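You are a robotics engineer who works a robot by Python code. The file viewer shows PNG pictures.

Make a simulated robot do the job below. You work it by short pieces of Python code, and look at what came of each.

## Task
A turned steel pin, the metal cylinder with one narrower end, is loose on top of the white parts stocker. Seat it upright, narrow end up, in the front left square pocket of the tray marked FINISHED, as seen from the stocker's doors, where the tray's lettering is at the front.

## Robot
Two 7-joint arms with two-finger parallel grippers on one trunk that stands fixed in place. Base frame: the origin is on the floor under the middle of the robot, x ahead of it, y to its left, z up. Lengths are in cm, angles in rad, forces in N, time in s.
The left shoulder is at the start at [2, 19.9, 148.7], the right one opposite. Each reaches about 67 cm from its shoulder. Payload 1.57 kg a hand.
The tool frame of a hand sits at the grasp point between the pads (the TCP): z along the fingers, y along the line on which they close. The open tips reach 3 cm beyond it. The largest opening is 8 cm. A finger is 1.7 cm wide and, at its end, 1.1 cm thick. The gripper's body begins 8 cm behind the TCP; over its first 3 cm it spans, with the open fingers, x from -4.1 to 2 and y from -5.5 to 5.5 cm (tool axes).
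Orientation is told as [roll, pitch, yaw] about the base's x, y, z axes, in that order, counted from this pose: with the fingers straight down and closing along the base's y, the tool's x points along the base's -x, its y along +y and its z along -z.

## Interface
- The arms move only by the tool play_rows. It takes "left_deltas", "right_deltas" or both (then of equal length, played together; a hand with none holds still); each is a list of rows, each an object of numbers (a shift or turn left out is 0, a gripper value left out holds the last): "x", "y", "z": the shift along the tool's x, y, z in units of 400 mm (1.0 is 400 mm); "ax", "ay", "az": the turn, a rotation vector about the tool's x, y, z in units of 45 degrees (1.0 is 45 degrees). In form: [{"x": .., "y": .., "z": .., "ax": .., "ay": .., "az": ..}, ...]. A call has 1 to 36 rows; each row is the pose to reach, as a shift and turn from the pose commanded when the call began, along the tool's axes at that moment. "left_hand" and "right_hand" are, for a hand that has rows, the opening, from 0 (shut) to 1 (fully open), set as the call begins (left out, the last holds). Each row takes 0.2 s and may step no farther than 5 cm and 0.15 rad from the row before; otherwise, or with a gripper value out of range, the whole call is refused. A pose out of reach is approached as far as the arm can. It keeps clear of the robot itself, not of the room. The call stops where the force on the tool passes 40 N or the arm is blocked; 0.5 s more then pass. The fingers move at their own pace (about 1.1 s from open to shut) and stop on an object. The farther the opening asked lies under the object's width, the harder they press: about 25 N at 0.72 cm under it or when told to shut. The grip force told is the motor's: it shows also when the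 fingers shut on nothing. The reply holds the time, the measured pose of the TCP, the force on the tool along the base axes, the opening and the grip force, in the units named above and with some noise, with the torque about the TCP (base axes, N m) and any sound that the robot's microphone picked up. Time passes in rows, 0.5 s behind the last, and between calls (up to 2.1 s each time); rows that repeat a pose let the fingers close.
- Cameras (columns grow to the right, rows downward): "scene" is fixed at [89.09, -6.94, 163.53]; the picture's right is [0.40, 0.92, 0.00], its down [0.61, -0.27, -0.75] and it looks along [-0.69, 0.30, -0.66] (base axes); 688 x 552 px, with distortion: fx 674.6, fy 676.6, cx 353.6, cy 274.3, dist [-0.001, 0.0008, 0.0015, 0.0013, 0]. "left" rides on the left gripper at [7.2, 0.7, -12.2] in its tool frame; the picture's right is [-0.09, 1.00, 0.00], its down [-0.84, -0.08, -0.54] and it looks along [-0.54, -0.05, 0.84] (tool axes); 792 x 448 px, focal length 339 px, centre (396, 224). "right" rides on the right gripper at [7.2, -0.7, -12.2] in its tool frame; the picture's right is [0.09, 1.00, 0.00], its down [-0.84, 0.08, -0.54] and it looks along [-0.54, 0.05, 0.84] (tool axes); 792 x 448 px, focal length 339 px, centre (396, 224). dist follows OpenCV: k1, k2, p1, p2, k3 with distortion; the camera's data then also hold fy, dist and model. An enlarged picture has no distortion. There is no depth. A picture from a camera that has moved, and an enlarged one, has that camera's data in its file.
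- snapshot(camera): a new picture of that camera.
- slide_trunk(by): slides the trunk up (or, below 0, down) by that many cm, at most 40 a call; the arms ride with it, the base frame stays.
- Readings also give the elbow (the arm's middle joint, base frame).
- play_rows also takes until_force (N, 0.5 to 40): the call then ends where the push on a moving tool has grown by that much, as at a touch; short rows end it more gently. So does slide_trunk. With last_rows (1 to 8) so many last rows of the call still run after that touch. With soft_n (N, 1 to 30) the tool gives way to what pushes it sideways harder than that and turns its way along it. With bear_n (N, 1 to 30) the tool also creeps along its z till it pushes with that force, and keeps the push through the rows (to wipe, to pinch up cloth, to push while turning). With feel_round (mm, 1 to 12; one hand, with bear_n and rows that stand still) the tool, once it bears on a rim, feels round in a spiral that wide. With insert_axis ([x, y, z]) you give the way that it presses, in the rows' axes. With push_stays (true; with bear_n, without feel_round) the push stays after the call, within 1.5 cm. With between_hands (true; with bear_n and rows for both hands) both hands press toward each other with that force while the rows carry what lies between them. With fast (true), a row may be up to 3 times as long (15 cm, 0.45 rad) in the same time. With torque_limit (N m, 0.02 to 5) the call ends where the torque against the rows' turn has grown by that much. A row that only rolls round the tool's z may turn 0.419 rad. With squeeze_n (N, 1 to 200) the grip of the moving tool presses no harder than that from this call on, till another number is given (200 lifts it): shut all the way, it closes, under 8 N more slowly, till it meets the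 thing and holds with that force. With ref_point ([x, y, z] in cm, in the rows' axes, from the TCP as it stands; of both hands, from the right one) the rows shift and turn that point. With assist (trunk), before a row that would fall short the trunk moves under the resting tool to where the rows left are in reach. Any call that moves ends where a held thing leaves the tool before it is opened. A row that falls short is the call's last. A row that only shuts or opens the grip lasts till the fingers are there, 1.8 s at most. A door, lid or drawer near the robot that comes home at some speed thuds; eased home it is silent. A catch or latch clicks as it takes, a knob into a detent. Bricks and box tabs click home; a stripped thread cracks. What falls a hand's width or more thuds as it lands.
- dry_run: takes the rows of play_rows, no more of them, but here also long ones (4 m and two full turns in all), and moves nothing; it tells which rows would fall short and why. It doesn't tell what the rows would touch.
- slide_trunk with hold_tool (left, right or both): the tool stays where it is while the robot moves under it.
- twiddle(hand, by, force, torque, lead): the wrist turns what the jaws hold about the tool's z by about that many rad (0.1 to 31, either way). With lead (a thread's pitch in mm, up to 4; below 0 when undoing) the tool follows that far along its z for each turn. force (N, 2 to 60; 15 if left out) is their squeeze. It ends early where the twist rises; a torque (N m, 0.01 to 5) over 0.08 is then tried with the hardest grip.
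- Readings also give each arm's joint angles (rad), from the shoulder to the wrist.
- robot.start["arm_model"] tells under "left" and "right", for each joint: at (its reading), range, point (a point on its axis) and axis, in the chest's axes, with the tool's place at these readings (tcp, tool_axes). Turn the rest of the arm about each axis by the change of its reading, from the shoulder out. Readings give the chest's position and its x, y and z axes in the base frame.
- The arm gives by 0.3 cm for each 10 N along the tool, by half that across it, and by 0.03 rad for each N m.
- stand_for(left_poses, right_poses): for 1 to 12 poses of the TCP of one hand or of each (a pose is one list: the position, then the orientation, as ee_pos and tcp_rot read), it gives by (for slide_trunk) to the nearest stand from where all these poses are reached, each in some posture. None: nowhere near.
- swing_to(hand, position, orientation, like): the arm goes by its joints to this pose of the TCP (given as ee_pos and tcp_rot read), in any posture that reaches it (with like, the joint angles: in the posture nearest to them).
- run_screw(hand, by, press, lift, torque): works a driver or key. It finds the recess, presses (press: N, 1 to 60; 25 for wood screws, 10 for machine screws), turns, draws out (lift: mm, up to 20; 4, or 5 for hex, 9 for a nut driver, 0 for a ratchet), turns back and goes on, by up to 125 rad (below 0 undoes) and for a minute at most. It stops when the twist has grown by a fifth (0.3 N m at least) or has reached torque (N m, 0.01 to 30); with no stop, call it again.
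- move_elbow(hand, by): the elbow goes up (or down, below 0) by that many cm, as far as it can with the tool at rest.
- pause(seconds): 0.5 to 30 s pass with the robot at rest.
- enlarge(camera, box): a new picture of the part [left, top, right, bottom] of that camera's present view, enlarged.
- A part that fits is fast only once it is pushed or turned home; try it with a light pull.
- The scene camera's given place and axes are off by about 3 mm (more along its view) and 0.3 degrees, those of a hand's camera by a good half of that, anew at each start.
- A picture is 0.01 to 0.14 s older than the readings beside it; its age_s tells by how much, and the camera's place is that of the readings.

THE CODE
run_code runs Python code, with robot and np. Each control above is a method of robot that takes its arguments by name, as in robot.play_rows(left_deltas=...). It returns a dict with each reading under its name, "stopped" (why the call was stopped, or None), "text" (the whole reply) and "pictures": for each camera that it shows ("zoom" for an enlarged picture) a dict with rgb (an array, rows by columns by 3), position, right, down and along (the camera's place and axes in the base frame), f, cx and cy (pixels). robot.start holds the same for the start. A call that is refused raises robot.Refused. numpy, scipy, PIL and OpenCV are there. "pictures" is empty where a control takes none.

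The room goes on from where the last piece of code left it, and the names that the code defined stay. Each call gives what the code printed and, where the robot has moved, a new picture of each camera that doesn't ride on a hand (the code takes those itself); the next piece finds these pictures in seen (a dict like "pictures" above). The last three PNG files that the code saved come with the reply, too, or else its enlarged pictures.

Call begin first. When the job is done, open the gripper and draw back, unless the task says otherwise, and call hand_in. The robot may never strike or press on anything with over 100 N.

Request:
begin()

```text
The code runs in /workdir/runs/start0.
t: 0.0
left_ee_pos: [27.47, 37.93, 129.89]
left_tcp_rot: [0.001, -0.001, 0.0]
left_contact_force: [0.3, 0.3, -0.8]
left_wrist_torque: [-0.01, 0.04, 0.0]
left_grip_width: 8.0
left_finger_force: 0.1
left_joint angles: [-0.387, 1.73, 0.363, 1.881, 1.702, -1.501, 0.365]
left_elbow: [6.08, 43.45, 152.12]
right_ee_pos: [29.18, 4.05, 130.23]
right_tcp_rot: [-0.001, 0.002, -0.001]
right_contact_force: [-0.2, 0.2, 0.4]
right_wrist_torque: [0.05, 0.0, 0.04]
right_grip_width: 8.01
right_finger_force: 0.1
right_joint angles: [1.482, 0.01, -1.37, 1.564, 1.478, -1.77, 1.536]
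right_elbow: [26.2, -17.64, 147.06]
trunk travel left (down, up): [-86.2, 37.8]
chest position: [0.12, -0.02, 148.78]
chest axes: [[1.0, 0.0004, 0.0], [-0.0004, 1.0, 0.0], [0.0, 0.0, 1.0]]
at 0 s; pictures: scene
```

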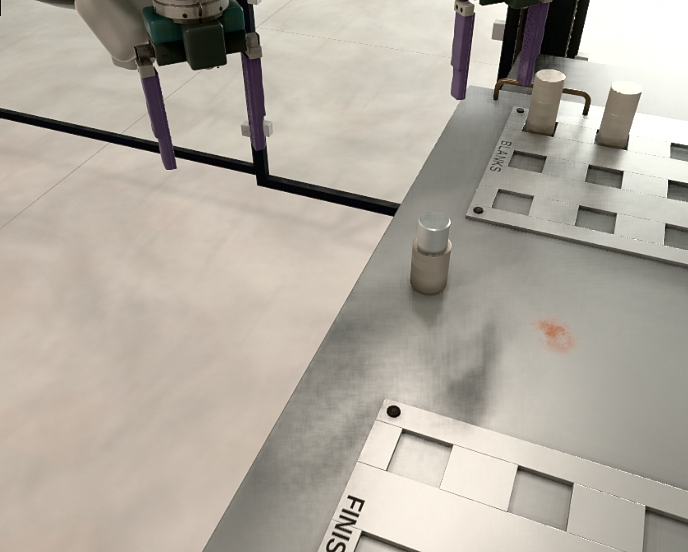

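```python
import numpy as np, cv2
from PIL import Image
print({k:v for k,v in robot.start.items() if k not in('pictures',)})
def save(p,name):
    Image.fromarray(p['rgb']).save(name)
a=robot.snapshot(camera='left');b=robot.snapshot(camera='right')
pl=a['pictures']['left'];pr=b['pictures']['right']
save(pl,'l.png');save(pr,'r.png')
for p in (pl,pr,robot.start['pictures']['scene']):
    print({k:v for k,v in p.items() if k!='rgb'})
```

```text
{'stopped': None, 'text': 't: 0.0\nleft_ee_pos: [27.47, 37.93, 129.89]\nleft_tcp_rot: [0.001, -0.001, 0.0]\nleft_contact_force: [0.3, 0.3, -0.8]\nleft_wrist_torque: [-0.01, 0.04, 0.0]\nleft_grip_width: 8.0\nleft_finger_force: 0.1\nleft_joint angles: [-0.387, 1.73, 0.363, 1.881, 1.702, -1.501, 0.365]\nleft_elbow: [6.08, 43.45, 152.12]\nright_ee_pos: [29.18, 4.05, 130.23]\nright_tcp_rot: [-0.001, 0.002, -0.001]\nright_contact_force: [-0.2, 0.2, 0.4]\nright_wrist_torque: [0.05, 0.0, 0.04]\nright_grip_width: 8.01\nright_finger_force: 0.1\nright_joint angles: [1.482, 0.01, -1.37, 1.564, 1.478, -1.77, 1.536]\nright_elbow: [26.2, -17.64, 147.06]\ntrunk travel left (down, up): [-86.2, 37.8]\nchest position: [0.12, -0.02, 148.78]\nchest axes: [[1.0, 0.0004, 0.0], [-0.0004, 1.0, 0.0], [0.0, 0.0, 1.0]]', 't': 0.0, 'left_ee_pos': [27.47, 37.93, 129.89], 'left_tcp_rot': [0.001, -0.001, 0.0], 'left_contact_force': [0.3, 0.3, -0.8], 'left_wrist_torque': [-0.01, 0.04, 0.0], 'left_grip_width': 8.0, 'left_finger_force': 0.1, 'left_joint angles': [-0.387, 1.73, 0.363, 1.881, 1.702, -1.501, 0.365], 'left_elbow': [6.08, 43.45, 152.12], 'right_ee_pos': [29.18, 4.05, 130.23], 'right_tcp_rot': [-0.001, 0.002, -0.001], 'right_contact_force': [-0.2, 0.2, 0.4], 'right_wrist_torque': [0.05, 0.0, 0.04], 'right_grip_width': 8.01, 'right_finger_force': 0.1, 'right_joint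 angles': [1.482, 0.01, -1.37, 1.564, 1.478, -1.77, 1.536], 'right_elbow': [26.2, -17.64, 147.06], 'trunk travel left (down, up)': [-86.2, 37.8], 'chest position': [0.12, -0.02, 148.78], 'chest axes': [[1.0, 0.0004, 0.0], [-0.0004, 1.0, 0.0], [0.0, 0.0, 1.0]], 'arm_model': {'left': {'at': [-0.38659, 1.72927, 0.3639, 1.88077, 1.70205, -1.50063, 0.3653], 'range': [[-1.15192, 2.96706], [-0.40143, 2.56563], [-2.56563, 2.56563], [0.03491, 2.51327], [-2.86234, 2.86234], [-2.00713, 2.00713], [-3.00197, 3.00197]], 'point': [[2.0, 13.78, 0.0], [2.0, 19.89, 0.0], [2.43, 26.98, 1.05], [6.04, 43.37, 3.43], [13.57, 43.28, 3.27], [27.57, 37.95, 2.22], [27.57, 37.96, -3.28]], 'axis': [[0.0, -1.0, 0.0], [0.9262, 0.0, -0.3771], [-0.0595, -0.9875, -0.1462], [-0.0184, 0.1475, -0.9889], [-0.9323, 0.3547, 0.0703], [-0.3557, -0.9346, -0.0005], [-0.0001, -0.0005, 1.0]], 'slides': [False, False, False, False, False, False, False], 'tcp': [27.57, 37.96, -18.78], 'tool_axes': [[-1.0, -0.0016, -0.0001], [-0.0016, 1.0, 0.0005], [0.0001, 0.0005, -1.0]]}, 'right': {'at': [1.48213, 0.00995, -1.36991, 1.56451, 1.47899, -1.76941, 1.53606], 'range': [[-1.15192, 2.96706], [-0.40143, 2.56563], [-2.56563, 2.56563], [0.03491, 2.51327], [-2.86234, 2.86234], [-2.00713, 2.00713], [-3.00197, 3.00197]], 'point': [[2.0, -13.78, 0.0], [2.0, -19.89, 0.0], [9.15, -19.97, -0.64], [25.9, -17.56, -1.6], [28.74, -10.68, -0.44], [29.25, 4.03, 2.52], [29.25, 4.03, -2.98]], 'axis': [[0.0, -1.0, 0.0], [-0.0885, 0.0, -0.9961], [0.996, -0.0099, -0.0885], [0.0848, -0.1994, 0.9762], [0.0336, 0.9798, 0.1973], [0.9994, -0.0343, 0.0001], [0.0001, -0.0001, -1.0]], 'slides': [False, False, False, False, False, False, False], 'tcp': [29.25, 4.03, -18.48], 'tool_axes': [[-1.0, -0.0004, -0.0001], [-0.0004, 1.0, -0.0001], [0.0001, -0.0001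, -1.0]]}}}
{'position': array([ 20.35,  38.6 , 142.14]), 'right': array([ 0.0902,  0.9959, -0.0014]), 'down': array([ 0.8373, -0.075 ,  0.5415]), 'along': array([ 0.5392, -0.05  , -0.8406]), 'f': 339.1, 'cx': 396.0, 'cy': 224.0, 'age_s': 0.081}
{'position': array([ 22.02,   3.22, 142.4 ]), 'right': array([-9.240e-02,  9.958e-01,  4.000e-04]), 'down': array([0.8365, 0.0774, 0.5425]), 'along': array([ 0.5401,  0.0504, -0.84  ]), 'f': 339.1, 'cx': 396.0, 'cy': 224.0, 'age_s': 0.086}
{'position': array([ 89.09,  -6.94, 163.53]), 'right': array([0.4017, 0.9158, 0.    ]), 'down': array([ 0.6064, -0.266 , -0.7493]), 'along': array([-0.6862,  0.301 , -0.6622]), 'f': 674.6, 'cx': 353.6, 'cy': 274.3, 'fy': 676.6, 'dist': array([-0.001 ,  0.0008,  0.0015,  0.0013,  0.    ]), 'model': 'radial', 'age_s': 0.092}
at 0 s; pictures: l.png, r.png
```

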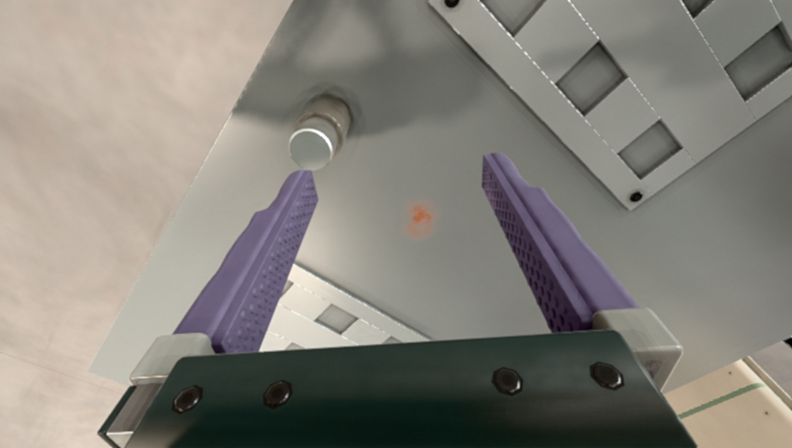

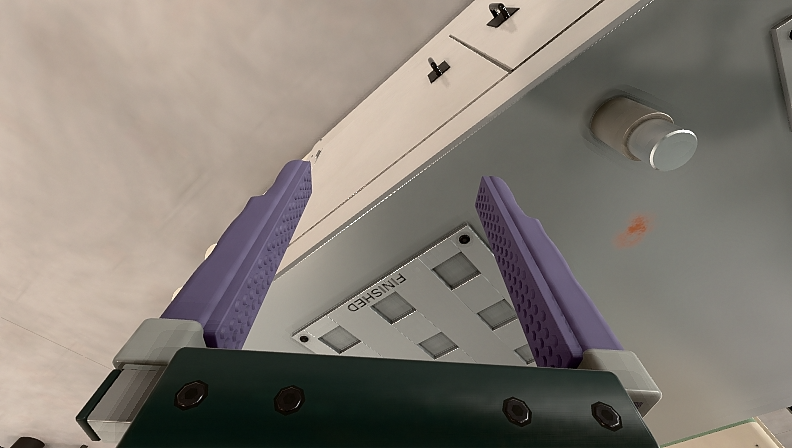

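```python
def ray(p,u,v):
    fx=p['f'];fy=p.get('fy',fx)
    if 'dist' in p and p['dist'] is not None:
        K=np.array([[fx,0,p['cx']],[0,fy,p['cy']],[0,0,1]])
        x,y=cv2.undistortPoints(np.array([[[u,v]]],float),K,np.array(p['dist']))[0,0]
    else: x=(u-p['cx'])/fx;y=(v-p['cy'])/fy
    d=x*np.array(p['right'])+y*np.array(p['down'])+np.array(p['along'])
    return np.array(p['position'],float),d/np.linalg.norm(d)
def tri(*obs):
    A=np.zeros((3,3));b=np.zeros(3);rs=[ray(*o) for o in obs]
    for o,d in rs:
        M=np.eye(3)-np.outer(d,d);A+=M;b+=M@o
    x=np.linalg.solve(A,b)
    return x.round(2),[round(float(np.linalg.norm(np.cross(x-o,d))),2) for o,d in rs]
def onz(p,u,v,z):
    o,d=ray(p,u,v);return (o+d*(z-o[2])/d[2])
def proj(p,X):
    q=np.array(X)-p['position'];z=q@p['along']
    return np.array([p['cx']+p['f']*(q@p['right'])/z,p['cy']+p.get('fy',p['f'])*(q@p['down'])/z])
ps=robot.start['pictures']['scene']
print('pin top',tri((ps,434,220),(pl,311,149),(pr,673,149)))
print('stain',tri((ps,553,333),(pl,420,217),(pr,636,228)))
print('screw',tri((ps,393.5,411),(pr,464,239)))
print('blank screw',tri((ps,478,210),(pl,452,2)))
z=robot.enlarge(camera='right',box=[270,190,570,390]);save(z['pictures']['zoom'],'z1.png')
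z=robot.enlarge(camera='scene',box=[370,190,500,310]);save(z['pictures']['zoom'],'z2.png')
print({k:v for k,v in z['pictures']['zoom'].items() if k!='rgb'})
```

```text
pin top (array([ 30.7 ,  29.77, 112.32]), [0.04, 0.07, 0.08])
stain (array([ 45.38,  39.66, 101.97]), [0.14, 0.1, 0.2])
screw (array([ 48.95,  15.45, 103.07]), [0.01, 0.01])
blank screw (array([ 20.5 ,  43.88, 102.98]), [0.09, 0.09])
{'position': array([ 89.09,  -6.94, 163.53]), 'right': array([0.4017, 0.9158, 0.    ]), 'down': array([ 0.6064, -0.266 , -0.7493]), 'along': array([-0.6862,  0.301 , -0.6622]), 'f': 3087.0, 'cx': -28.4, 'cy': 384.9, 'age_s': 0.092}
at 0 s; pictures: z1.png, z2.png
```

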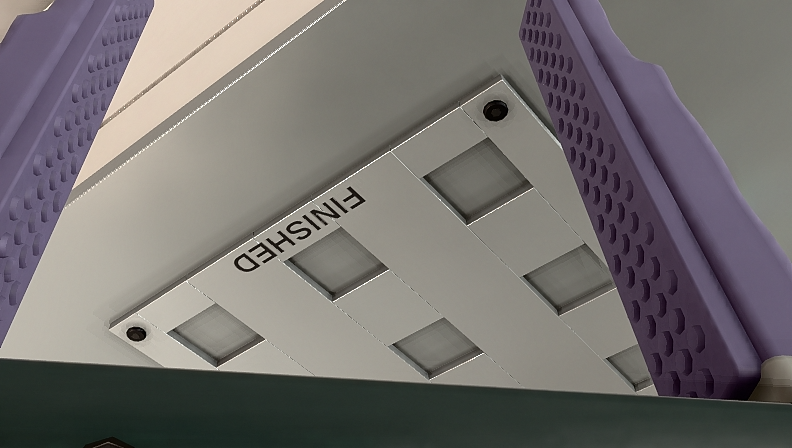

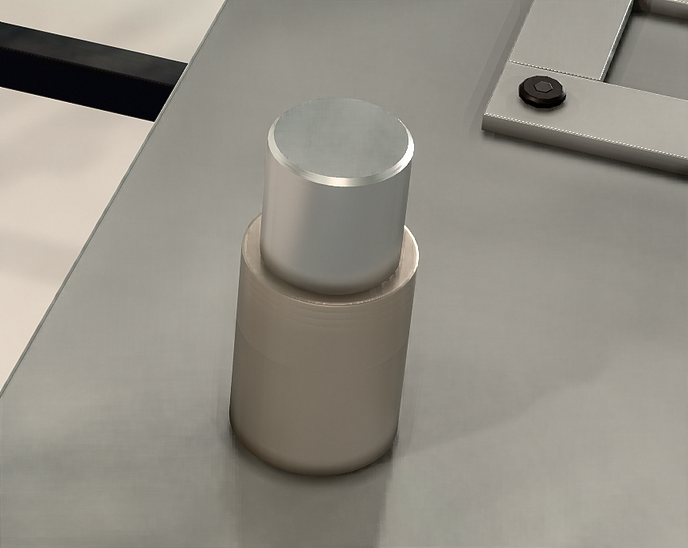

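```python
zs_pin=z['pictures']['zoom']
zs=robot.enlarge(camera='scene',box=[350,385,500,505])['pictures']['zoom'];save(zs,'z1.png')
zr=robot.enlarge(camera='right',box=[410,215,530,305])['pictures']['zoom'];save(zr,'z2.png')
zl=robot.enlarge(camera='left',box=[250,80,400,180])['pictures']['zoom'];save(zl,'z3.png')
for p in (zs,zr,zl): print(p['rgb'].shape,{k:v for k,v in p.items() if k!='rgb'})
```

```text
(548, 688, 3) {'position': array([ 89.09,  -6.94, 163.53]), 'right': array([0.4017, 0.9158, 0.    ]), 'down': array([ 0.6064, -0.266 , -0.7493]), 'along': array([-0.6862,  0.301 , -0.6622]), 'f': 3093.4, 'cx': 17.3, 'cy': -505.4, 'age_s': 0.092}
(448, 792, 3) {'position': array([ 22.02,   3.22, 142.4 ]), 'right': array([-9.240e-02,  9.958e-01,  4.000e-04]), 'down': array([0.8365, 0.0774, 0.5425]), 'along': array([ 0.5401,  0.0504, -0.84  ]), 'f': 1688.2, 'cx': 27.6, 'cy': 44.8, 'age_s': 0.086}
(448, 792, 3) {'position': array([ 20.35,  38.6 , 142.14]), 'right': array([ 0.0902,  0.9959, -0.0014]), 'down': array([ 0.8373, -0.075 ,  0.5415]), 'along': array([ 0.5392, -0.05  , -0.8406]), 'f': 1519.4, 'cx': 714.1, 'cy': 645.1, 'age_s': 0.081}
at 0 s; pictures: z1.png, z2.png, z3.png
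```

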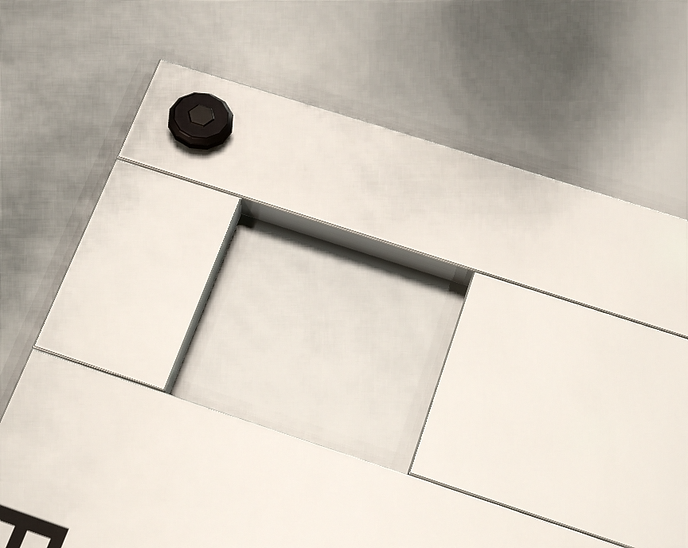

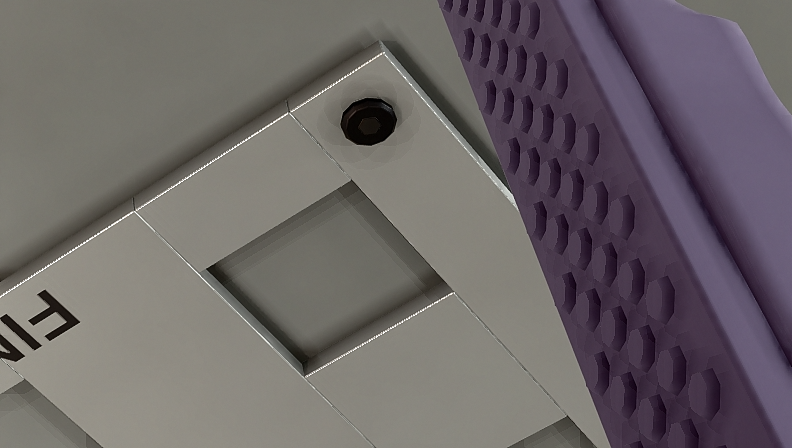

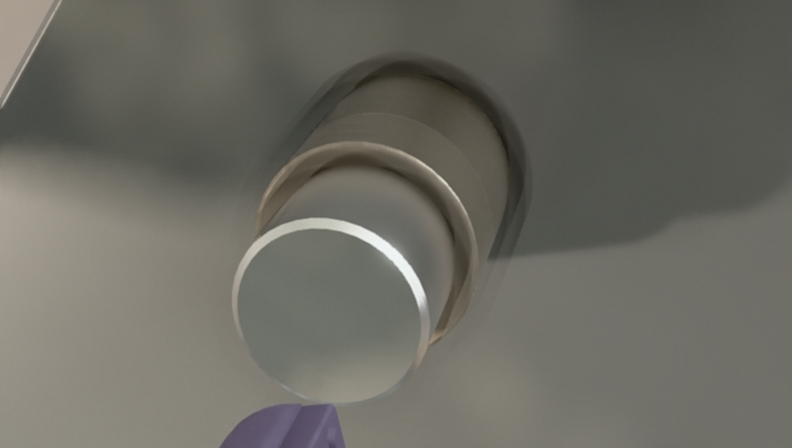

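```python
C=[]
for s,r in [((241,198),(353,180)),((475,271),(454,292)),((409,474),(305,377)),((165,390),(205,269)),((161,60),(384,53))]:
    x,e=tri((zs,*s),(zr,*r));print(x,e);C.append(x)
C=np.array(C);P=C[:4].mean(0);print('centre',P,[np.linalg.norm(C[i]-C[(i+1)%4]) for i in range(4)])
for i in range(4):
    d=C[(i+1)%4]-C[i];print(np.degrees(np.arctan2(d[1],d[0])))
print('floor corner',onz(zs,245,219,102.0),onz(zs,245,219,102.2))
print('pin top',tri((zs_pin,340.5,139),(zl,330,313)))
for u,v in [(267,141),(414,146)]: print(onz(zs_pin,u,v,112.2))
for u,v in [(232,305),(429,320)]: print(onz(zl,u,v,112.2))
for u,v in [(242,250),(419,258)]: print(onz(zs_pin,u,v,108.5))
for u,v in [(230,415),(398,425),(312,475)]: print(onz(zs_pin,u,v,102))
```

```text
[ 51.25  15.48 102.87] [0.07, 0.07]
[ 55.23  19.47 102.88] [0.03, 0.03]
[ 59.18  15.54 102.87] [0.04, 0.04]
[ 55.11  11.66 102.76] [0.09, 0.09]
[ 46.8   15.51 102.84] [0.04, 0.04]
centre [ 55.1925  15.5375 102.845 ] [np.float64(5.635654354198806), np.float64(5.572028355993894), np.float64(5.624179940222396), np.float64(5.431767668080069)]
45.071889271576524
-44.85457955207067
-136.3690724727289
135.2984128199949
floor corner [ 51.28861562  15.5456903  102.        ] [ 51.41148702  15.47260176 102.2       ]
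pin top (array([ 30.73,  29.74, 112.32]), [0.02, 0.02])
[ 29.87126592  27.93133383 112.2       ]
[ 31.69869477  31.52947378 112.2       ]
[ 30.41425073  27.7245459  112.2       ]
[ 31.09361771  31.68571047 112.2       ]
[ 29.85862344  27.40407486 108.5       ]
[ 32.18515463  31.81487402 108.5       ]
[ 29.65939815  27.52973662 102.        ]
[ 32.0558308   31.89019142 102.        ]
[ 32.94455852  28.51893961 102.        ]
at 0 s; pictures: none, as the robot has not moved
```

```python
from scipy.spatial.transform import Rotation as Rot
R0=np.diag([-1.,1,-1])
def Rm(rpy): return Rot.from_euler('xyz',rpy).as_matrix()@R0
last=robot.pause(seconds=0.5)
def rows_to(hand,pos,rpy,step=2.0,astep=0.08,cur=None,hold=0,ease=True):
    cur=cur or last
    p0=np.array(cur[hand+'_ee_pos']);Rc=Rm(cur[hand+'_tcp_rot'])
    d=Rc.T@(np.array(pos,float)-p0)
    rv=Rot.from_matrix(Rc.T@Rm(rpy)).as_rotvec() if rpy is not None else np.zeros(3)
    k=1.57 if ease else 1
    n=int(max(1,np.ceil(k*np.linalg.norm(d)/step),np.ceil(k*np.linalg.norm(rv)/astep)))
    rows=[]
    for i in range(1,n+1):
        s=(1-np.cos(np.pi*i/n))/2 if ease else i/n
        rows.append(dict(zip(['x','y','z','ax','ay','az'],[float(v) for v in list(d*s/40)+list(rv*s/(np.pi/4))])))
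    return rows+[rows[-1]]*hold
def show(r,hand='left'):
    print('t',r['t'],'stopped',r['stopped'],*[f"{k}={r[hand+'_'+k]}" for k in('ee_pos','tcp_rot','contact_force','wrist_torque','grip_width','finger_force','elbow')],sep=' | ')
    for l in r['text'].split('\n'):
        if not l.startswith(('left_','right_','t:','chest','trunk')): print('  ',l)
def move(hand,pos,rpy,step=2.0,hold=0,ease=True,astep=0.08,**kw):
    global last
    rows=rows_to(hand,pos,rpy,step,astep,hold=hold,ease=ease)
    last=robot.play_rows(**{hand+'_deltas':rows},**kw);show(last,hand);return last
print(robot.stand_for(left_poses=[[30.73,29.75,107.6,0,0,0],[30.73,29.75,119,0,0,0],[55.2,15.55,107.6,0,0,0],[55.2,15.55,119,0,0,0]])['text'])
for t in ([30.73,29.75,107.6],[55.2,15.55,107.6]):
    print(robot.dry_run(left_deltas=rows_to('left',t,[0,0,0],step=4,ease=False))['text'])
move('left',[30.73,29.75,119],[0,0,0])
p1=robot.snapshot(camera='left')['pictures']['left'];save(p1,'l.png')
```

```text
by: None
left hand would fall short: row 4, 5, 6 (row 4: the arm would meet the robot's body; short by 4.0 cm and 0.0 rad; another posture of the arm reaches the last pose; with assist the robot looks for a place from which the rows are in reach)
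left hand would fall short: row 3, 4, 5, 6, 7, 8, 9, 10, 11 (row 3: the arm would meet the robot's body; short by 4.2 cm and 0.0 rad; no clear posture reaches the last pose from here; with assist the robot looks for a place from which the rows are in reach)
t | 3.0 | stopped | stopped in row 7 (left hand): the arm was blocked (arm near the robot's body); the commanded pose is now the measured one | ee_pos=[29.2, 33.96, 124.73] | tcp_rot=[0.002, 0.003, 0.001] | contact_force=[0.2, 0.4, -0.5] | wrist_torque=[-0.01, -0.01, -0.01] | grip_width=8.0 | finger_force=0.1 | elbow=[9.85, 42.31, 151.97]
   left joints allow a turn about the tool's z of: [3.491, -0.698]
   stops so far: 1
   stopped in row 7 (left hand): the arm was blocked (arm near the robot's body); the commanded pose is now the measured one
at 3 s; pictures: scene, l.png
```

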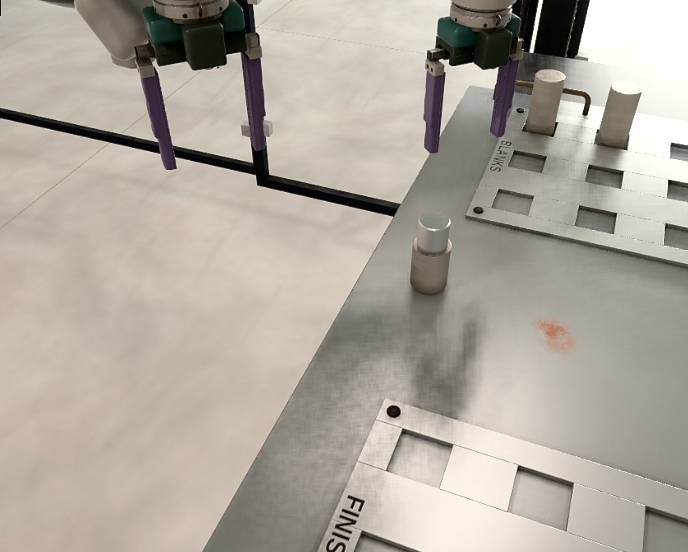

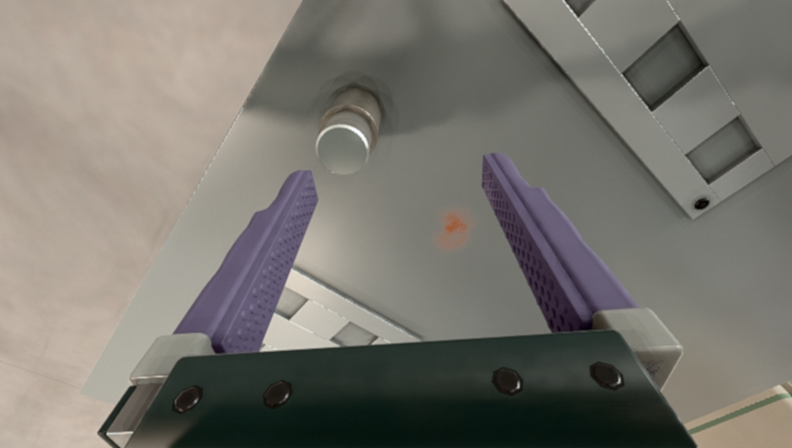

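```python
print(last['text'])
for yaw in (-1.57,-0.785,-0.4,0,0.4,0.785,1.57,3.14):
    out=[]
    for P_ in ([30.73,29.75,107.6],[30.73,29.75,119],[55.2,15.55,107.6],[55.2,15.55,115]):
        out.append(robot.stand_for(left_poses=[P_+[0,0,yaw]])['text'])
    print('L',yaw,out)
for yaw in (-1.57,-0.785,0,0.785,1.57,2.3):
    out=[]
    for P_ in ([30.73,29.75,107.6],[30.73,29.75,119],[55.2,15.55,107.6],[55.2,15.55,115]):
        out.append(robot.stand_for(right_poses=[P_+[0,0,yaw]])['text'])
    print('R',yaw,out)
```

```text
t: 3.0
left_ee_pos: [29.2, 33.96, 124.73]
left_tcp_rot: [0.002, 0.003, 0.001]
left_contact_force: [0.2, 0.4, -0.5]
left_wrist_torque: [-0.01, -0.01, -0.01]
left_grip_width: 8.0
left_finger_force: 0.1
left_joint angles: [-0.942, 1.841, 0.702, 1.916, 1.635, -1.281, 0.538]
left_elbow: [9.85, 42.31, 151.97]
right_ee_pos: [29.17, 4.04, 130.2]
right_tcp_rot: [-0.001, 0.002, 0.001]
right_contact_force: [-1.1, 0.0, 0.6]
right_wrist_torque: [0.01, -0.03, 0.01]
right_grip_width: 8.01
right_finger_force: 0.1
right_joint angles: [1.478, 0.01, -1.374, 1.564, 1.477, -1.766, 1.536]
right_elbow: [26.2, -17.64, 147.06]
left joints allow a turn about the tool's z of: [3.491, -0.698]
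trunk travel left (down, up): [-86.2, 37.8]
chest position: [-0.04, -0.03, 148.82]
chest axes: [[1.0, 0.0, 0.0], [0.0, 1.0, 0.0], [0.0, 0.0, 1.0]]
stops so far: 1
stopped in row 7 (left hand): the arm was blocked (arm near the robot's body); the commanded pose is now the measured one
L -1.57 ['by: 0.0', 'by: 0.0', 'by: None', 'by: None']
L -0.785 ['by: 0.0', 'by: 0.0', 'by: None', 'by: None']
L -0.4 ['by: 0.0', 'by: 0.0', 'by: None', 'by: None']
L 0 ['by: 0.0', 'by: 0.0', 'by: None', 'by: None']
L 0.4 ['by: 0.0', 'by: 0.0', 'by: None', 'by: None']
L 0.785 ['by: 0.0', 'by: 0.0', 'by: None', 'by: None']
L 1.57 ['by: 0.0', 'by: 0.0', 'by: None', 'by: None']
L 3.14 ['by: 0.0', 'by: 0.0', 'by: None', 'by: None']
R -1.57 ['by: None', 'by: None', 'by: None', 'by: None']
R -0.785 ['by: None', 'by: None', 'by: None', 'by: None']
R 0 ['by: None', 'by: None', 'by: None', 'by: None']
R 0.785 ['by: None', 'by: None', 'by: None', 'by: None']
R 1.57 ['by: None', 'by: None', 'by: None', 'by: None']
R 2.3 ['by: None', 'by: None', 'by: None', 'by: None']
at 3 s; pictures: scene
```

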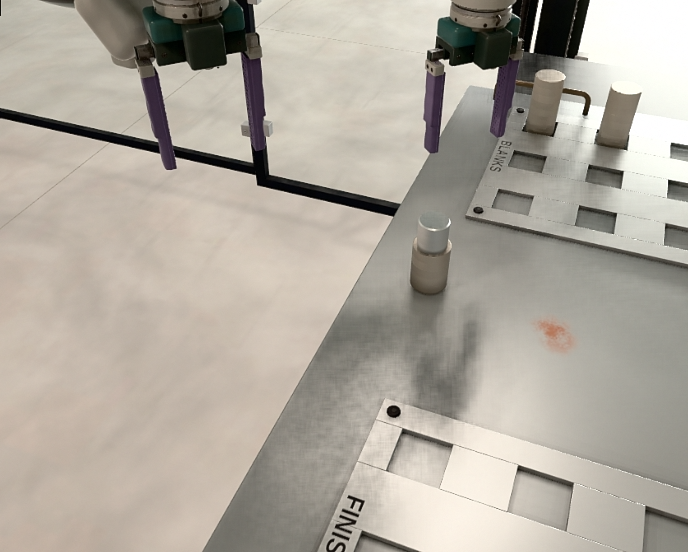

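```python
from scipy.optimize import least_squares
AM=robot.start['arm_model']
def fk(hand,q,chest=np.array([0,0,148.8])):
    m=AM[hand];R=np.eye(3);t=np.zeros(3);pts=[]
    for i in range(7):
        a=np.array(m['axis'][i]);a=a/np.linalg.norm(a);p=np.array(m['point'][i])
        pts.append(R@p+t+chest)
        Ri=Rot.from_rotvec(a*(q[i]-m['at'][i])).as_matrix()
        t=R@(p-Ri@p)+t;R=R@Ri
    return R@np.array(m['tcp'])+t+chest,R@np.array(m['tool_axes']).T,np.array(pts)
print(fk('left',last['left_joint angles']))
def ik(hand,pos,rpy,q0,dz=0,w=0.0):
    rg=np.array(AM[hand]['range']);Rt=Rm(rpy);ch=np.array([0,0,148.8+dz]);q0=np.array(q0)
    def f(q):
        p,R,_=fk(hand,q,ch)
        return np.r_[p-pos,20*Rot.from_matrix(R@Rt.T).as_rotvec(),0.02*(q-q0)]
    s=least_squares(f,np.clip(q0,rg[:,0]+.06,rg[:,1]-.06),bounds=(rg[:,0]+.05,rg[:,1]-.05))
    return s.x,np.linalg.norm(s.fun[:6]),fk(hand,s.x,ch)[2]
for tilt in (0.45,0.6,0.785,1.0):
  for yp in (-0.4,0,0.35,0.8):
    a=robot.stand_for(left_poses=[[30.73,29.75,107.5,0,-tilt,yp],[30.73,29.75,115,0,-tilt,yp]])['text']
    b=robot.stand_for(left_poses=[[55.2,15.55,107.5,0,-tilt,yp],[55.2,15.55,113,0,-tilt,yp]])['text']
    print(tilt,yp,a,b)
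print(Rm([0,-0.6,0]))
```

```text
(array([ 29.14509158,  33.99861932, 124.66066821]), array([[-0.9999946 , -0.00204409, -0.00303235],
       [-0.00205394,  0.99999407,  0.00323241],
       [ 0.00302653,  0.00323878, -0.99999031]]), array([[  2.        ,  13.78      , 148.8       ],
       [  2.        ,  19.89      , 148.8       ],
       [  3.5526487 ,  26.80928261, 149.9261928 ],
       [  9.66258775,  42.4970117 , 151.89910962],
       [ 16.849511  ,  41.26810809, 150.00899586],
       [ 29.20961673,  33.93125242, 145.66046332],
       [ 29.1936396 ,  33.95626763, 140.16053432]]))
0.45 -0.4 by: 0.0 by: None
0.45 0 by: 0.0 by: None
0.45 0.35 by: 0.0 by: None
0.45 0.8 by: 0.0 by: None
0.6 -0.4 by: 0.0 by: -20.0
0.6 0 by: 0.0 by: -20.0
0.6 0.35 by: 0.0 by: -20.0
0.6 0.8 by: 0.0 by: None
0.785 -0.4 by: 0.0 by: -20.0
0.785 0 by: 0.0 by: -20.0
0.785 0.35 by: 0.0 by: -20.0
0.785 0.8 by: 0.0 by: None
1.0 -0.4 by: 0.0 by: -30.0
1.0 0 by: 0.0 by: -20.0
1.0 0.35 by: 0.0 by: -30.0
1.0 0.8 by: 0.0 by: None
[[-0.82533561  0.          0.56464247]
 [ 0.          1.          0.        ]
 [-0.56464247  0.         -0.82533561]]
at 3 s; pictures: scene
```

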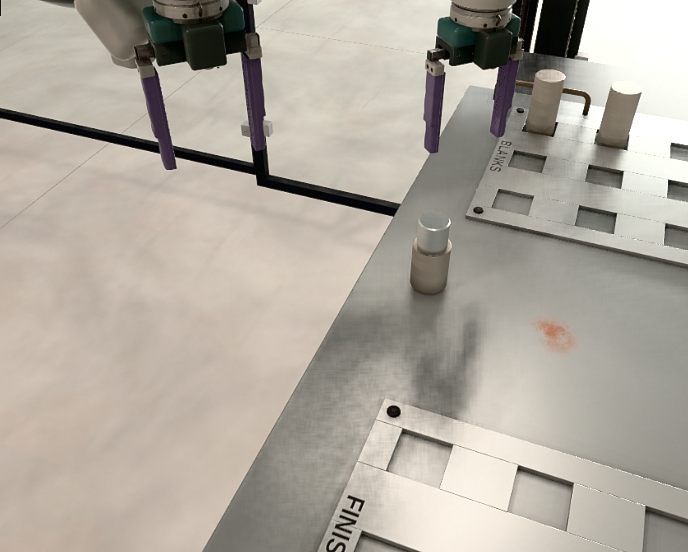

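```python
np.set_printoptions(precision=2,suppress=True,linewidth=160)
print('blanks',onz(ps,541,131,102.5),onz(ps,613,143,102.5),'handle',onz(ps,497,98,102),onz(ps,585,112,102))
print('edge',onz(ps,205,550,102),onz(ps,398,212,102),onz(ps,470,87,102))
print('table corners',onz(pl,90,372,102),onz(pl,745,358,102))
for dz in (-10,-15,-20,-25):
  for P_,yaw in (([30.73,29.75,107.5],-0.4),([30.73,29.75,107.5],0),([55.2,15.55,107.5],-0.2),([55.2,15.55,112],-0.2)):
    for q0 in ([0,1.0,0,1.8,0.5,-0.8,0],):
        q,e,pts=ik('left',np.array(P_),[0,-0.7,yaw],q0,dz)
        print(dz,P_,yaw,q,round(e,2),'elbow',pts[3],'wrist',pts[5])
```

```text
blanks [  3.83  67.22 102.5 ] [ 12.34  76.29 102.5 ] handle [-10.96  67.54 102.  ] [  0.53  79.66 102.  ]
edge [ 55.5   -7.52 102.  ] [ 14.86  33.08 102.  ] [-17.16  65.17 102.  ]
table corners [ 75.15 -26.73 102.  ] [ 81.89  99.02 102.  ]
-10 [30.73, 29.75, 107.5] -0.4 [-0.58  0.95  0.26  2.13  1.   -0.83 -0.13] 0.0 elbow [ -3.3   39.7  126.19] wrist [ 18.27  35.02 123.57]
-10 [30.73, 29.75, 107.5] 0 [-0.48  0.69  0.17  2.3   0.46 -1.09  0.37] 0.0 elbow [ -4.19  35.45 121.51] wrist [ 17.2   29.75 123.56]
-10 [55.2, 15.55, 107.5] -0.2 [ 0.76  0.15 -0.37  1.01  0.34 -1.    0.04] 0.0 elbow [ 20.12  22.48 123.17] wrist [ 41.94  18.24 123.56]
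-10 [55.2, 15.55, 112] -0.2 [ 0.8   0.18 -0.39  1.16  0.36 -1.16  0.09] 0.0 elbow [ 20.68  23.3  124.  ] wrist [ 41.94  18.24 128.06]
-15 [30.73, 29.75, 107.5] -0.4 [-0.54  0.88  0.45  2.26  1.08 -1.09 -0.13] 0.0 elbow [ -3.34  39.11 120.32] wrist [ 18.27  35.02 123.57]
-15 [30.73, 29.75, 107.5] 0 [-0.44  0.76  0.28  2.44  0.58 -1.28  0.43] 0.0 elbow [ -2.96  36.93 117.53] wrist [ 17.2   29.75 123.56]
-15 [55.2, 15.55, 107.5] -0.2 [ 0.81  0.19 -0.39  1.17  0.36 -1.18  0.09] 0.0 elbow [ 20.77  23.37 119.13] wrist [ 41.94  18.24 123.56]
-15 [55.2, 15.55, 112] -0.2 [ 0.88  0.21 -0.39  1.25  0.39 -1.32  0.12] 0.0 elbow [ 21.75  23.83 120.62] wrist [ 41.94  18.24 128.06]
-20 [30.73, 29.75, 107.5] -0.4 [-0.43  0.88  0.58  2.34  1.18 -1.32 -0.07] 0.0 elbow [ -1.84  39.32 115.12] wrist [ 18.27  35.02 123.56]
-20 [30.73, 29.75, 107.5] 0 [ 0.07  0.2   0.54  2.46  0.51 -1.96 -0.16] 1.16 elbow [  5.9   25.95 105.84] wrist [ 18.32  30.82 123.63]
-20 [55.2, 15.55, 107.5] -0.2 [ 0.89  0.21 -0.39  1.26  0.4  -1.34  0.12] 0.0 elbow [ 21.88  23.86 115.82] wrist [ 41.94  18.24 123.56]
-20 [55.2, 15.55, 112] -0.2 [ 0.99  0.21 -0.39  1.28  0.43 -1.46  0.14] 0.0 elbow [ 23.05  24.01 117.87] wrist [ 41.94  18.24 128.06]
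-25 [30.73, 29.75, 107.5] -0.4 [-0.26  0.95  0.66  2.37  1.3  -1.51  0.02] 0.0 elbow [  0.68  40.24 111.  ] wrist [ 18.27  35.02 123.56]
-25 [30.73, 29.75, 107.5] 0 [ 0.13  0.66  0.43  2.46  0.88 -1.96  0.31] 1.63 elbow [  6.75  35.35 105.97] wrist [ 18.89  31.17 124.12]
-25 [55.2, 15.55, 107.5] -0.2 [ 1.    0.21 -0.39  1.29  0.43 -1.47  0.14] 0.0 elbow [ 23.18  24.01 113.13] wrist [ 41.94  18.24 123.56]
-25 [55.2, 15.55, 112] -0.2 [ 1.12  0.21 -0.39  1.27  0.46 -1.57  0.14] 0.0 elbow [ 24.32  23.85 115.72] wrist [ 41.94  18.24 128.06]
at 3 s; pictures: none, as the robot has not moved
```

```python
last=robot.move_elbow(hand='left',by=-15);show(last);print(last['left_joint angles'])
print(robot.dry_run(left_deltas=rows_to('left',[29,32,124],[0,-0.7,-0.3]))['text'])
```

```text
t | 3.8 | stopped | None | ee_pos=[29.2, 33.97, 124.74] | tcp_rot=[0.002, 0.003, 0.001] | contact_force=[0.2, 0.1, 0.4] | wrist_torque=[-0.01, -0.02, 0.03] | grip_width=8.0 | finger_force=0.0 | elbow=[9.28, 42.69, 150.86]
   left hand out of reach, approached as far as the arm can: row 1
   stops so far: 1
[-1.07, 1.806, 0.871, 1.916, 1.606, -1.34, 0.539]
every row is in reach
at 4 s; pictures: scene
```

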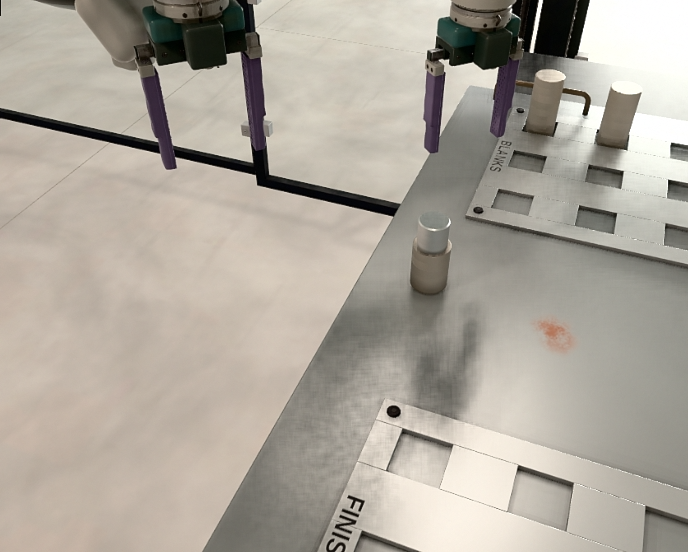

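```python
qc=np.array(last['left_joint angles'])
qt,e,pts=ik('left',np.array([31,31,126]),[0,-0.7,-0.3],[-0.2,0.8,0.1,2.0,0.8,-1.0,0],0)
print(qt,e,pts[3])
for s in np.linspace(0,1,9):
    p,R,pts=fk('left',qc+(qt-qc)*s)
    print(round(s,2),p,'tip',p+3*R[:,2],'cam',p+R@[7.2,.7,-12.2],'elbow',pts[3])
```

```text
[-0.44  0.83  0.55  2.33  1.07 -1.3  -0.02] 2.512738770384806e-05 [ -2.39  38.44 134.11]
0.0 [ 29.14  34.02 124.87] tip [ 29.13  34.03 121.87] cam [ 21.99  34.66 137.1 ] elbow [  9.41  42.69 150.93]
0.12 [ 28.68  35.45 125.07] tip [ 28.88  35.43 122.07] cam [ 20.7   36.4  136.75] elbow [  6.83  43.45 149.86]
0.25 [ 28.28  36.31 125.07] tip [ 28.7   36.25 122.1 ] cam [ 19.5   37.64 136.13] elbow [  4.43  43.83 148.35]
0.38 [ 28.05  36.61 124.95] tip [ 28.69  36.48 122.02] cam [ 18.5   38.4  135.28] elbow [  2.28  43.85 146.47]
0.5 [ 28.05  36.36 124.78] tip [ 28.93  36.16 121.92] cam [ 17.77  38.67 134.27] elbow [  0.47  43.48 144.27]
0.62 [ 28.35  35.62 124.69] tip [ 29.46  35.33 121.92] cam [ 17.38  38.5  133.2 ] elbow [ -0.94  42.74 141.84]
0.75 [ 28.96  34.43 124.79] tip [ 30.32  34.05 122.14] cam [ 17.36  37.9  132.17] elbow [ -1.9   41.65 139.27]
0.88 [ 29.86  32.86 125.19] tip [ 31.46  32.39 122.7 ] cam [ 17.72  36.92 131.3 ] elbow [ -2.38  40.21 136.66]
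1.0 [ 31.  31. 126.] tip [ 32.85  30.43 123.71] cam [ 18.44  35.62 130.69] elbow [ -2.39  38.44 134.11]
at 4 s; pictures: none, as the robot has not moved
```

```python
last=robot.swing_to(hand='left',position=[31,31,126],orientation=[0,-0.7,-0.3],like=[float(v) for v in qt]);show(last);print(last['left_joint angles'])
p1=robot.snapshot(camera='left')['pictures']['left'];save(p1,'l.png')
```

```text
t | 6.2 | stopped | None | ee_pos=[31.06, 30.96, 126.11] | tcp_rot=[0.0, -0.701, -0.298] | contact_force=[0.3, -0.3, 0.5] | wrist_torque=[0.0, -0.02, 0.01] | grip_width=8.0 | finger_force=0.0 | elbow=[-2.75, 38.28, 133.94]
   stops so far: 1
[-0.442, 0.824, 0.552, 2.33, 1.061, -1.292, -0.023]
at 6 s; pictures: scene, l.png
```

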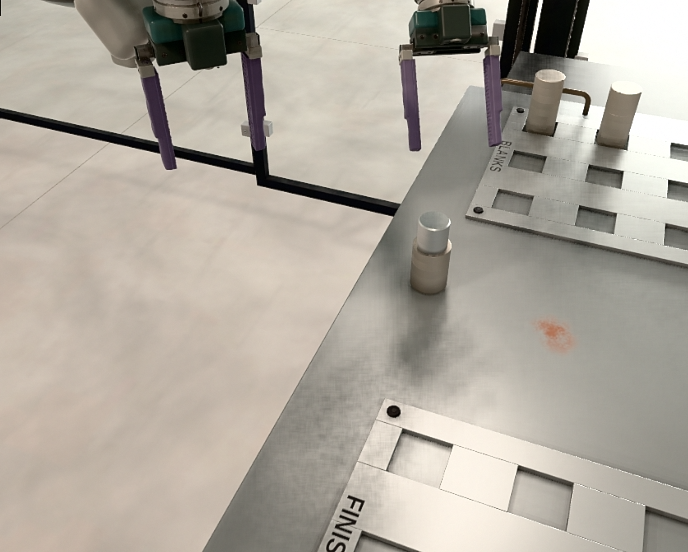

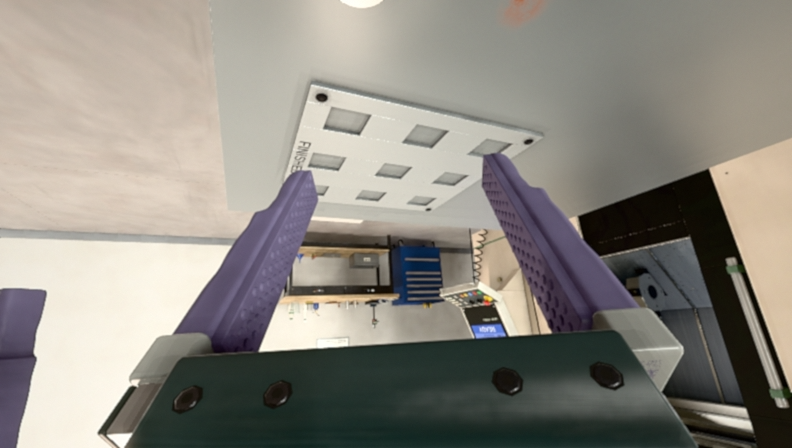

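```python
pa=p1
last=robot.slide_trunk(by=-8);show(last);show(last,'right');print(last['chest position'])
print(robot.dry_run(left_deltas=rows_to('left',[30.73,29.75,107.3],[0,-0.7,-0.3]))['text'])
p2=robot.snapshot(camera='left')['pictures']['left'];save(p2,'l.png')
p3=robot.snapshot(camera='right')['pictures']['right'];save(p3,'r.png')
```

```text
t | 7.8 | stopped | None | ee_pos=[31.1, 31.05, 118.16] | tcp_rot=[0.0, -0.701, -0.297] | contact_force=[-0.2, -0.6, 0.5] | wrist_torque=[0.02, -0.02, -0.02] | grip_width=8.0 | finger_force=0.0 | elbow=[-2.5, 38.55, 126.12]
   stops so far: 1
t | 7.8 | stopped | None | ee_pos=[29.41, 4.22, 122.17] | tcp_rot=[-0.001, 0.002, -0.001] | contact_force=[-0.2, 0.9, -0.7] | wrist_torque=[-0.01, 0.02, 0.02] | grip_width=8.01 | finger_force=0.0 | elbow=[26.06, -17.54, 139.16]
   stops so far: 1
[-0.05, 0.11, 140.72]
every row is in reach
at 8 s; pictures: scene, l.png, r.png
```

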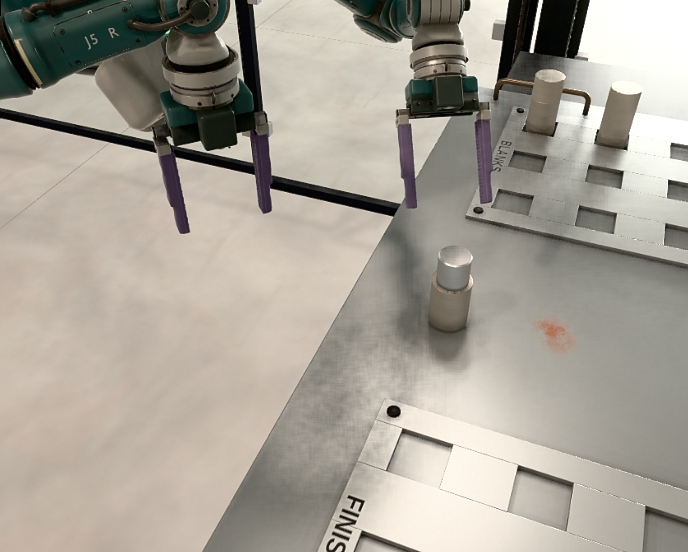

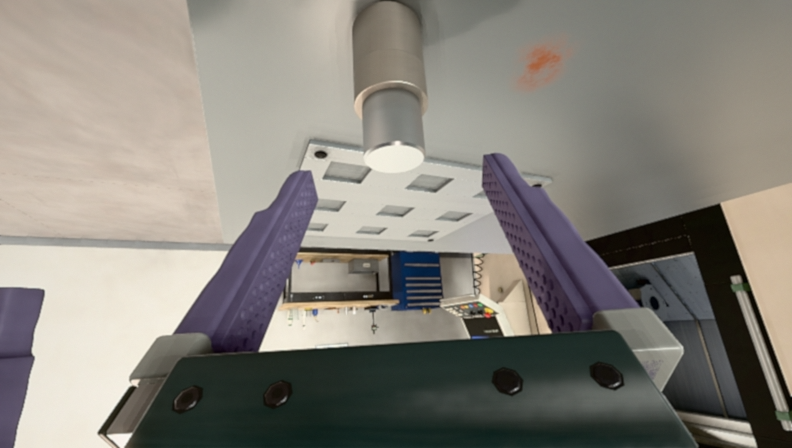

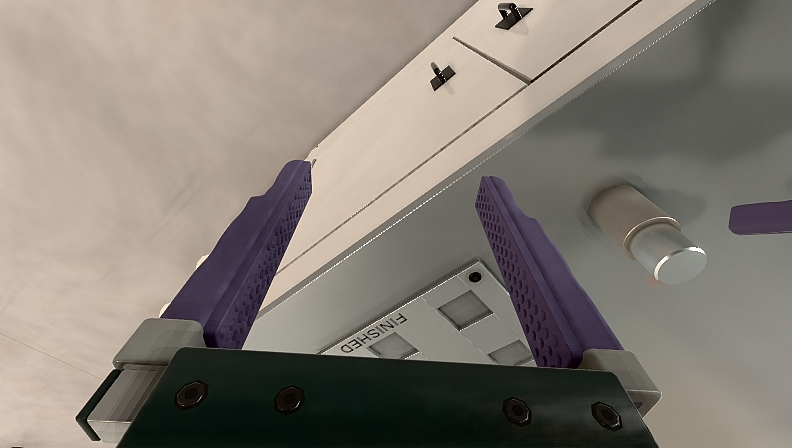

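```python
s1=seen['scene']
print('pin top',tri((s1,455,255),(p2,394,157),(p3,682,266)))
last=robot.pause(seconds=2);show(last)
z1=robot.enlarge(camera='scene',box=[390,225,520,345])['pictures']['zoom'];save(z1,'z1.png')
z2=robot.enlarge(camera='left',box=[240,0,560,190])['pictures']['zoom'];save(z2,'z2.png')
z3=robot.enlarge(camera='right',box=[550,170,770,295])['pictures']['zoom'];save(z3,'z3.png')
```

```text
pin top (array([ 37.71,  28.79, 112.2 ]), [0.11, 0.41, 0.42])
t | 10.0 | stopped | None | ee_pos=[31.05, 31.0, 117.89] | tcp_rot=[0.0, -0.701, -0.297] | contact_force=[0.1, 0.1, 0.3] | wrist_torque=[0.01, 0.02, -0.01] | grip_width=8.0 | finger_force=0.0 | elbow=[-2.11, 38.17, 125.95]
   stops so far: 1
at 10 s; pictures: scene, z1.png, z2.png, z3.png
```

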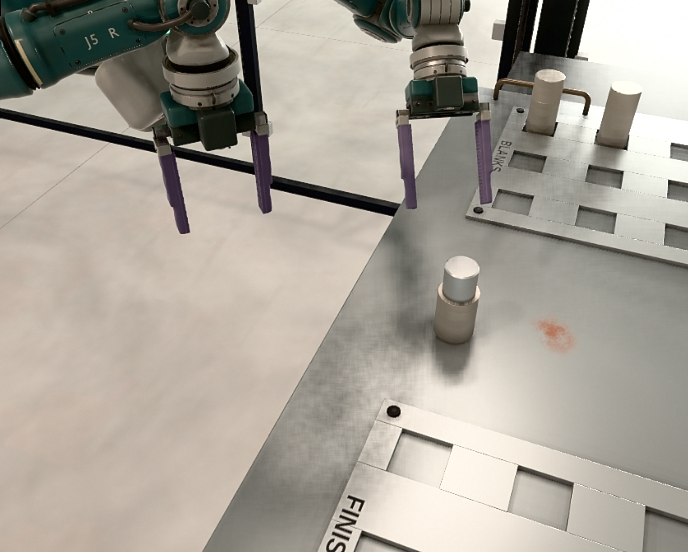

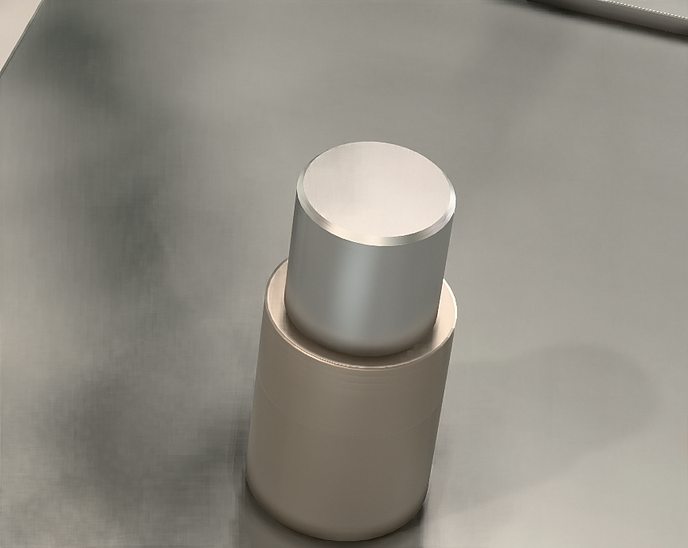

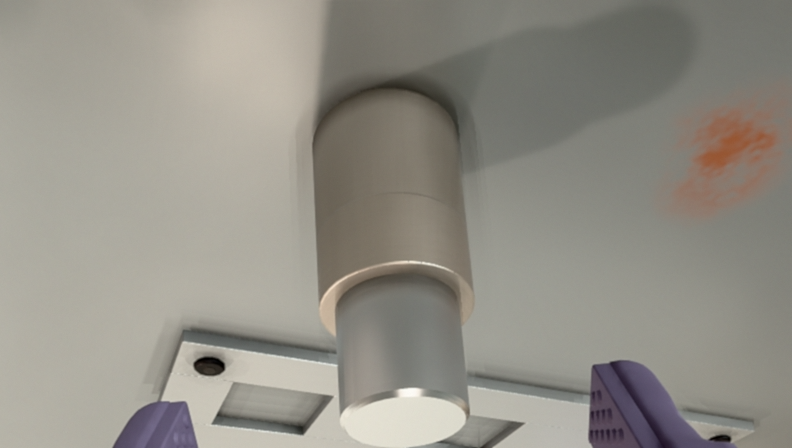

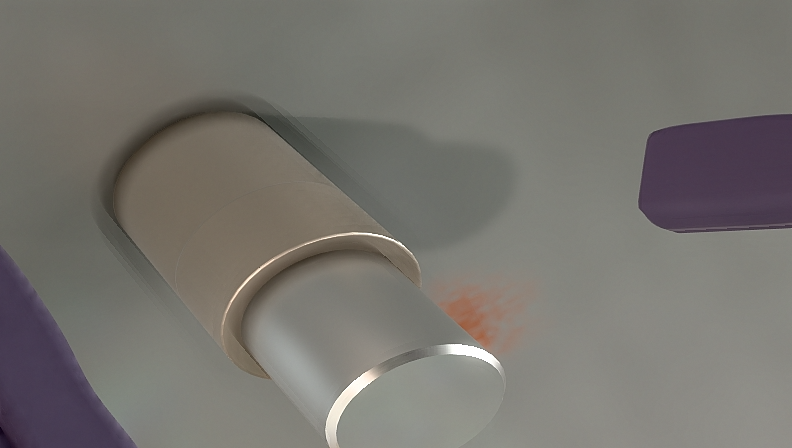

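```python
ims=[]
for i in range(4):
    r=robot.enlarge(camera='scene',box=[390,225,520,345]);ims.append(r['pictures']['zoom']['rgb'])
    last=robot.pause(seconds=2);print(last['t'])
z1b=robot.enlarge(camera='scene',box=[390,225,520,345])['pictures']['zoom'];ims.append(z1b['rgb'])
g=lambda im:cv2.GaussianBlur(cv2.cvtColor(im,cv2.COLOR_RGB2GRAY),(3,3),0)
T=g(z1['rgb'])[130:380,255:470]
for im in ims:
    m=cv2.matchTemplate(g(im),T,cv2.TM_CCOEFF_NORMED);print(cv2.minMaxLoc(m)[1::2])
save(z1b,'z1.png')
z2=robot.enlarge(camera='left',box=[240,20,560,200])['pictures']['zoom'];save(z2,'z2.png')
z3=robot.enlarge(camera='right',box=[550,190,770,315])['pictures']['zoom'];save(z3,'z3.png')
```

```text
12.0
14.0
16.0
18.0
(0.9998969435691833, (255, 130))
(0.988690972328186, (255, 130))
(0.9887125492095947, (255, 130))
(0.9887112975120544, (255, 130))
(0.9886921644210815, (255, 130))
at 18 s; pictures: scene, z1.png, z2.png, z3.png
```

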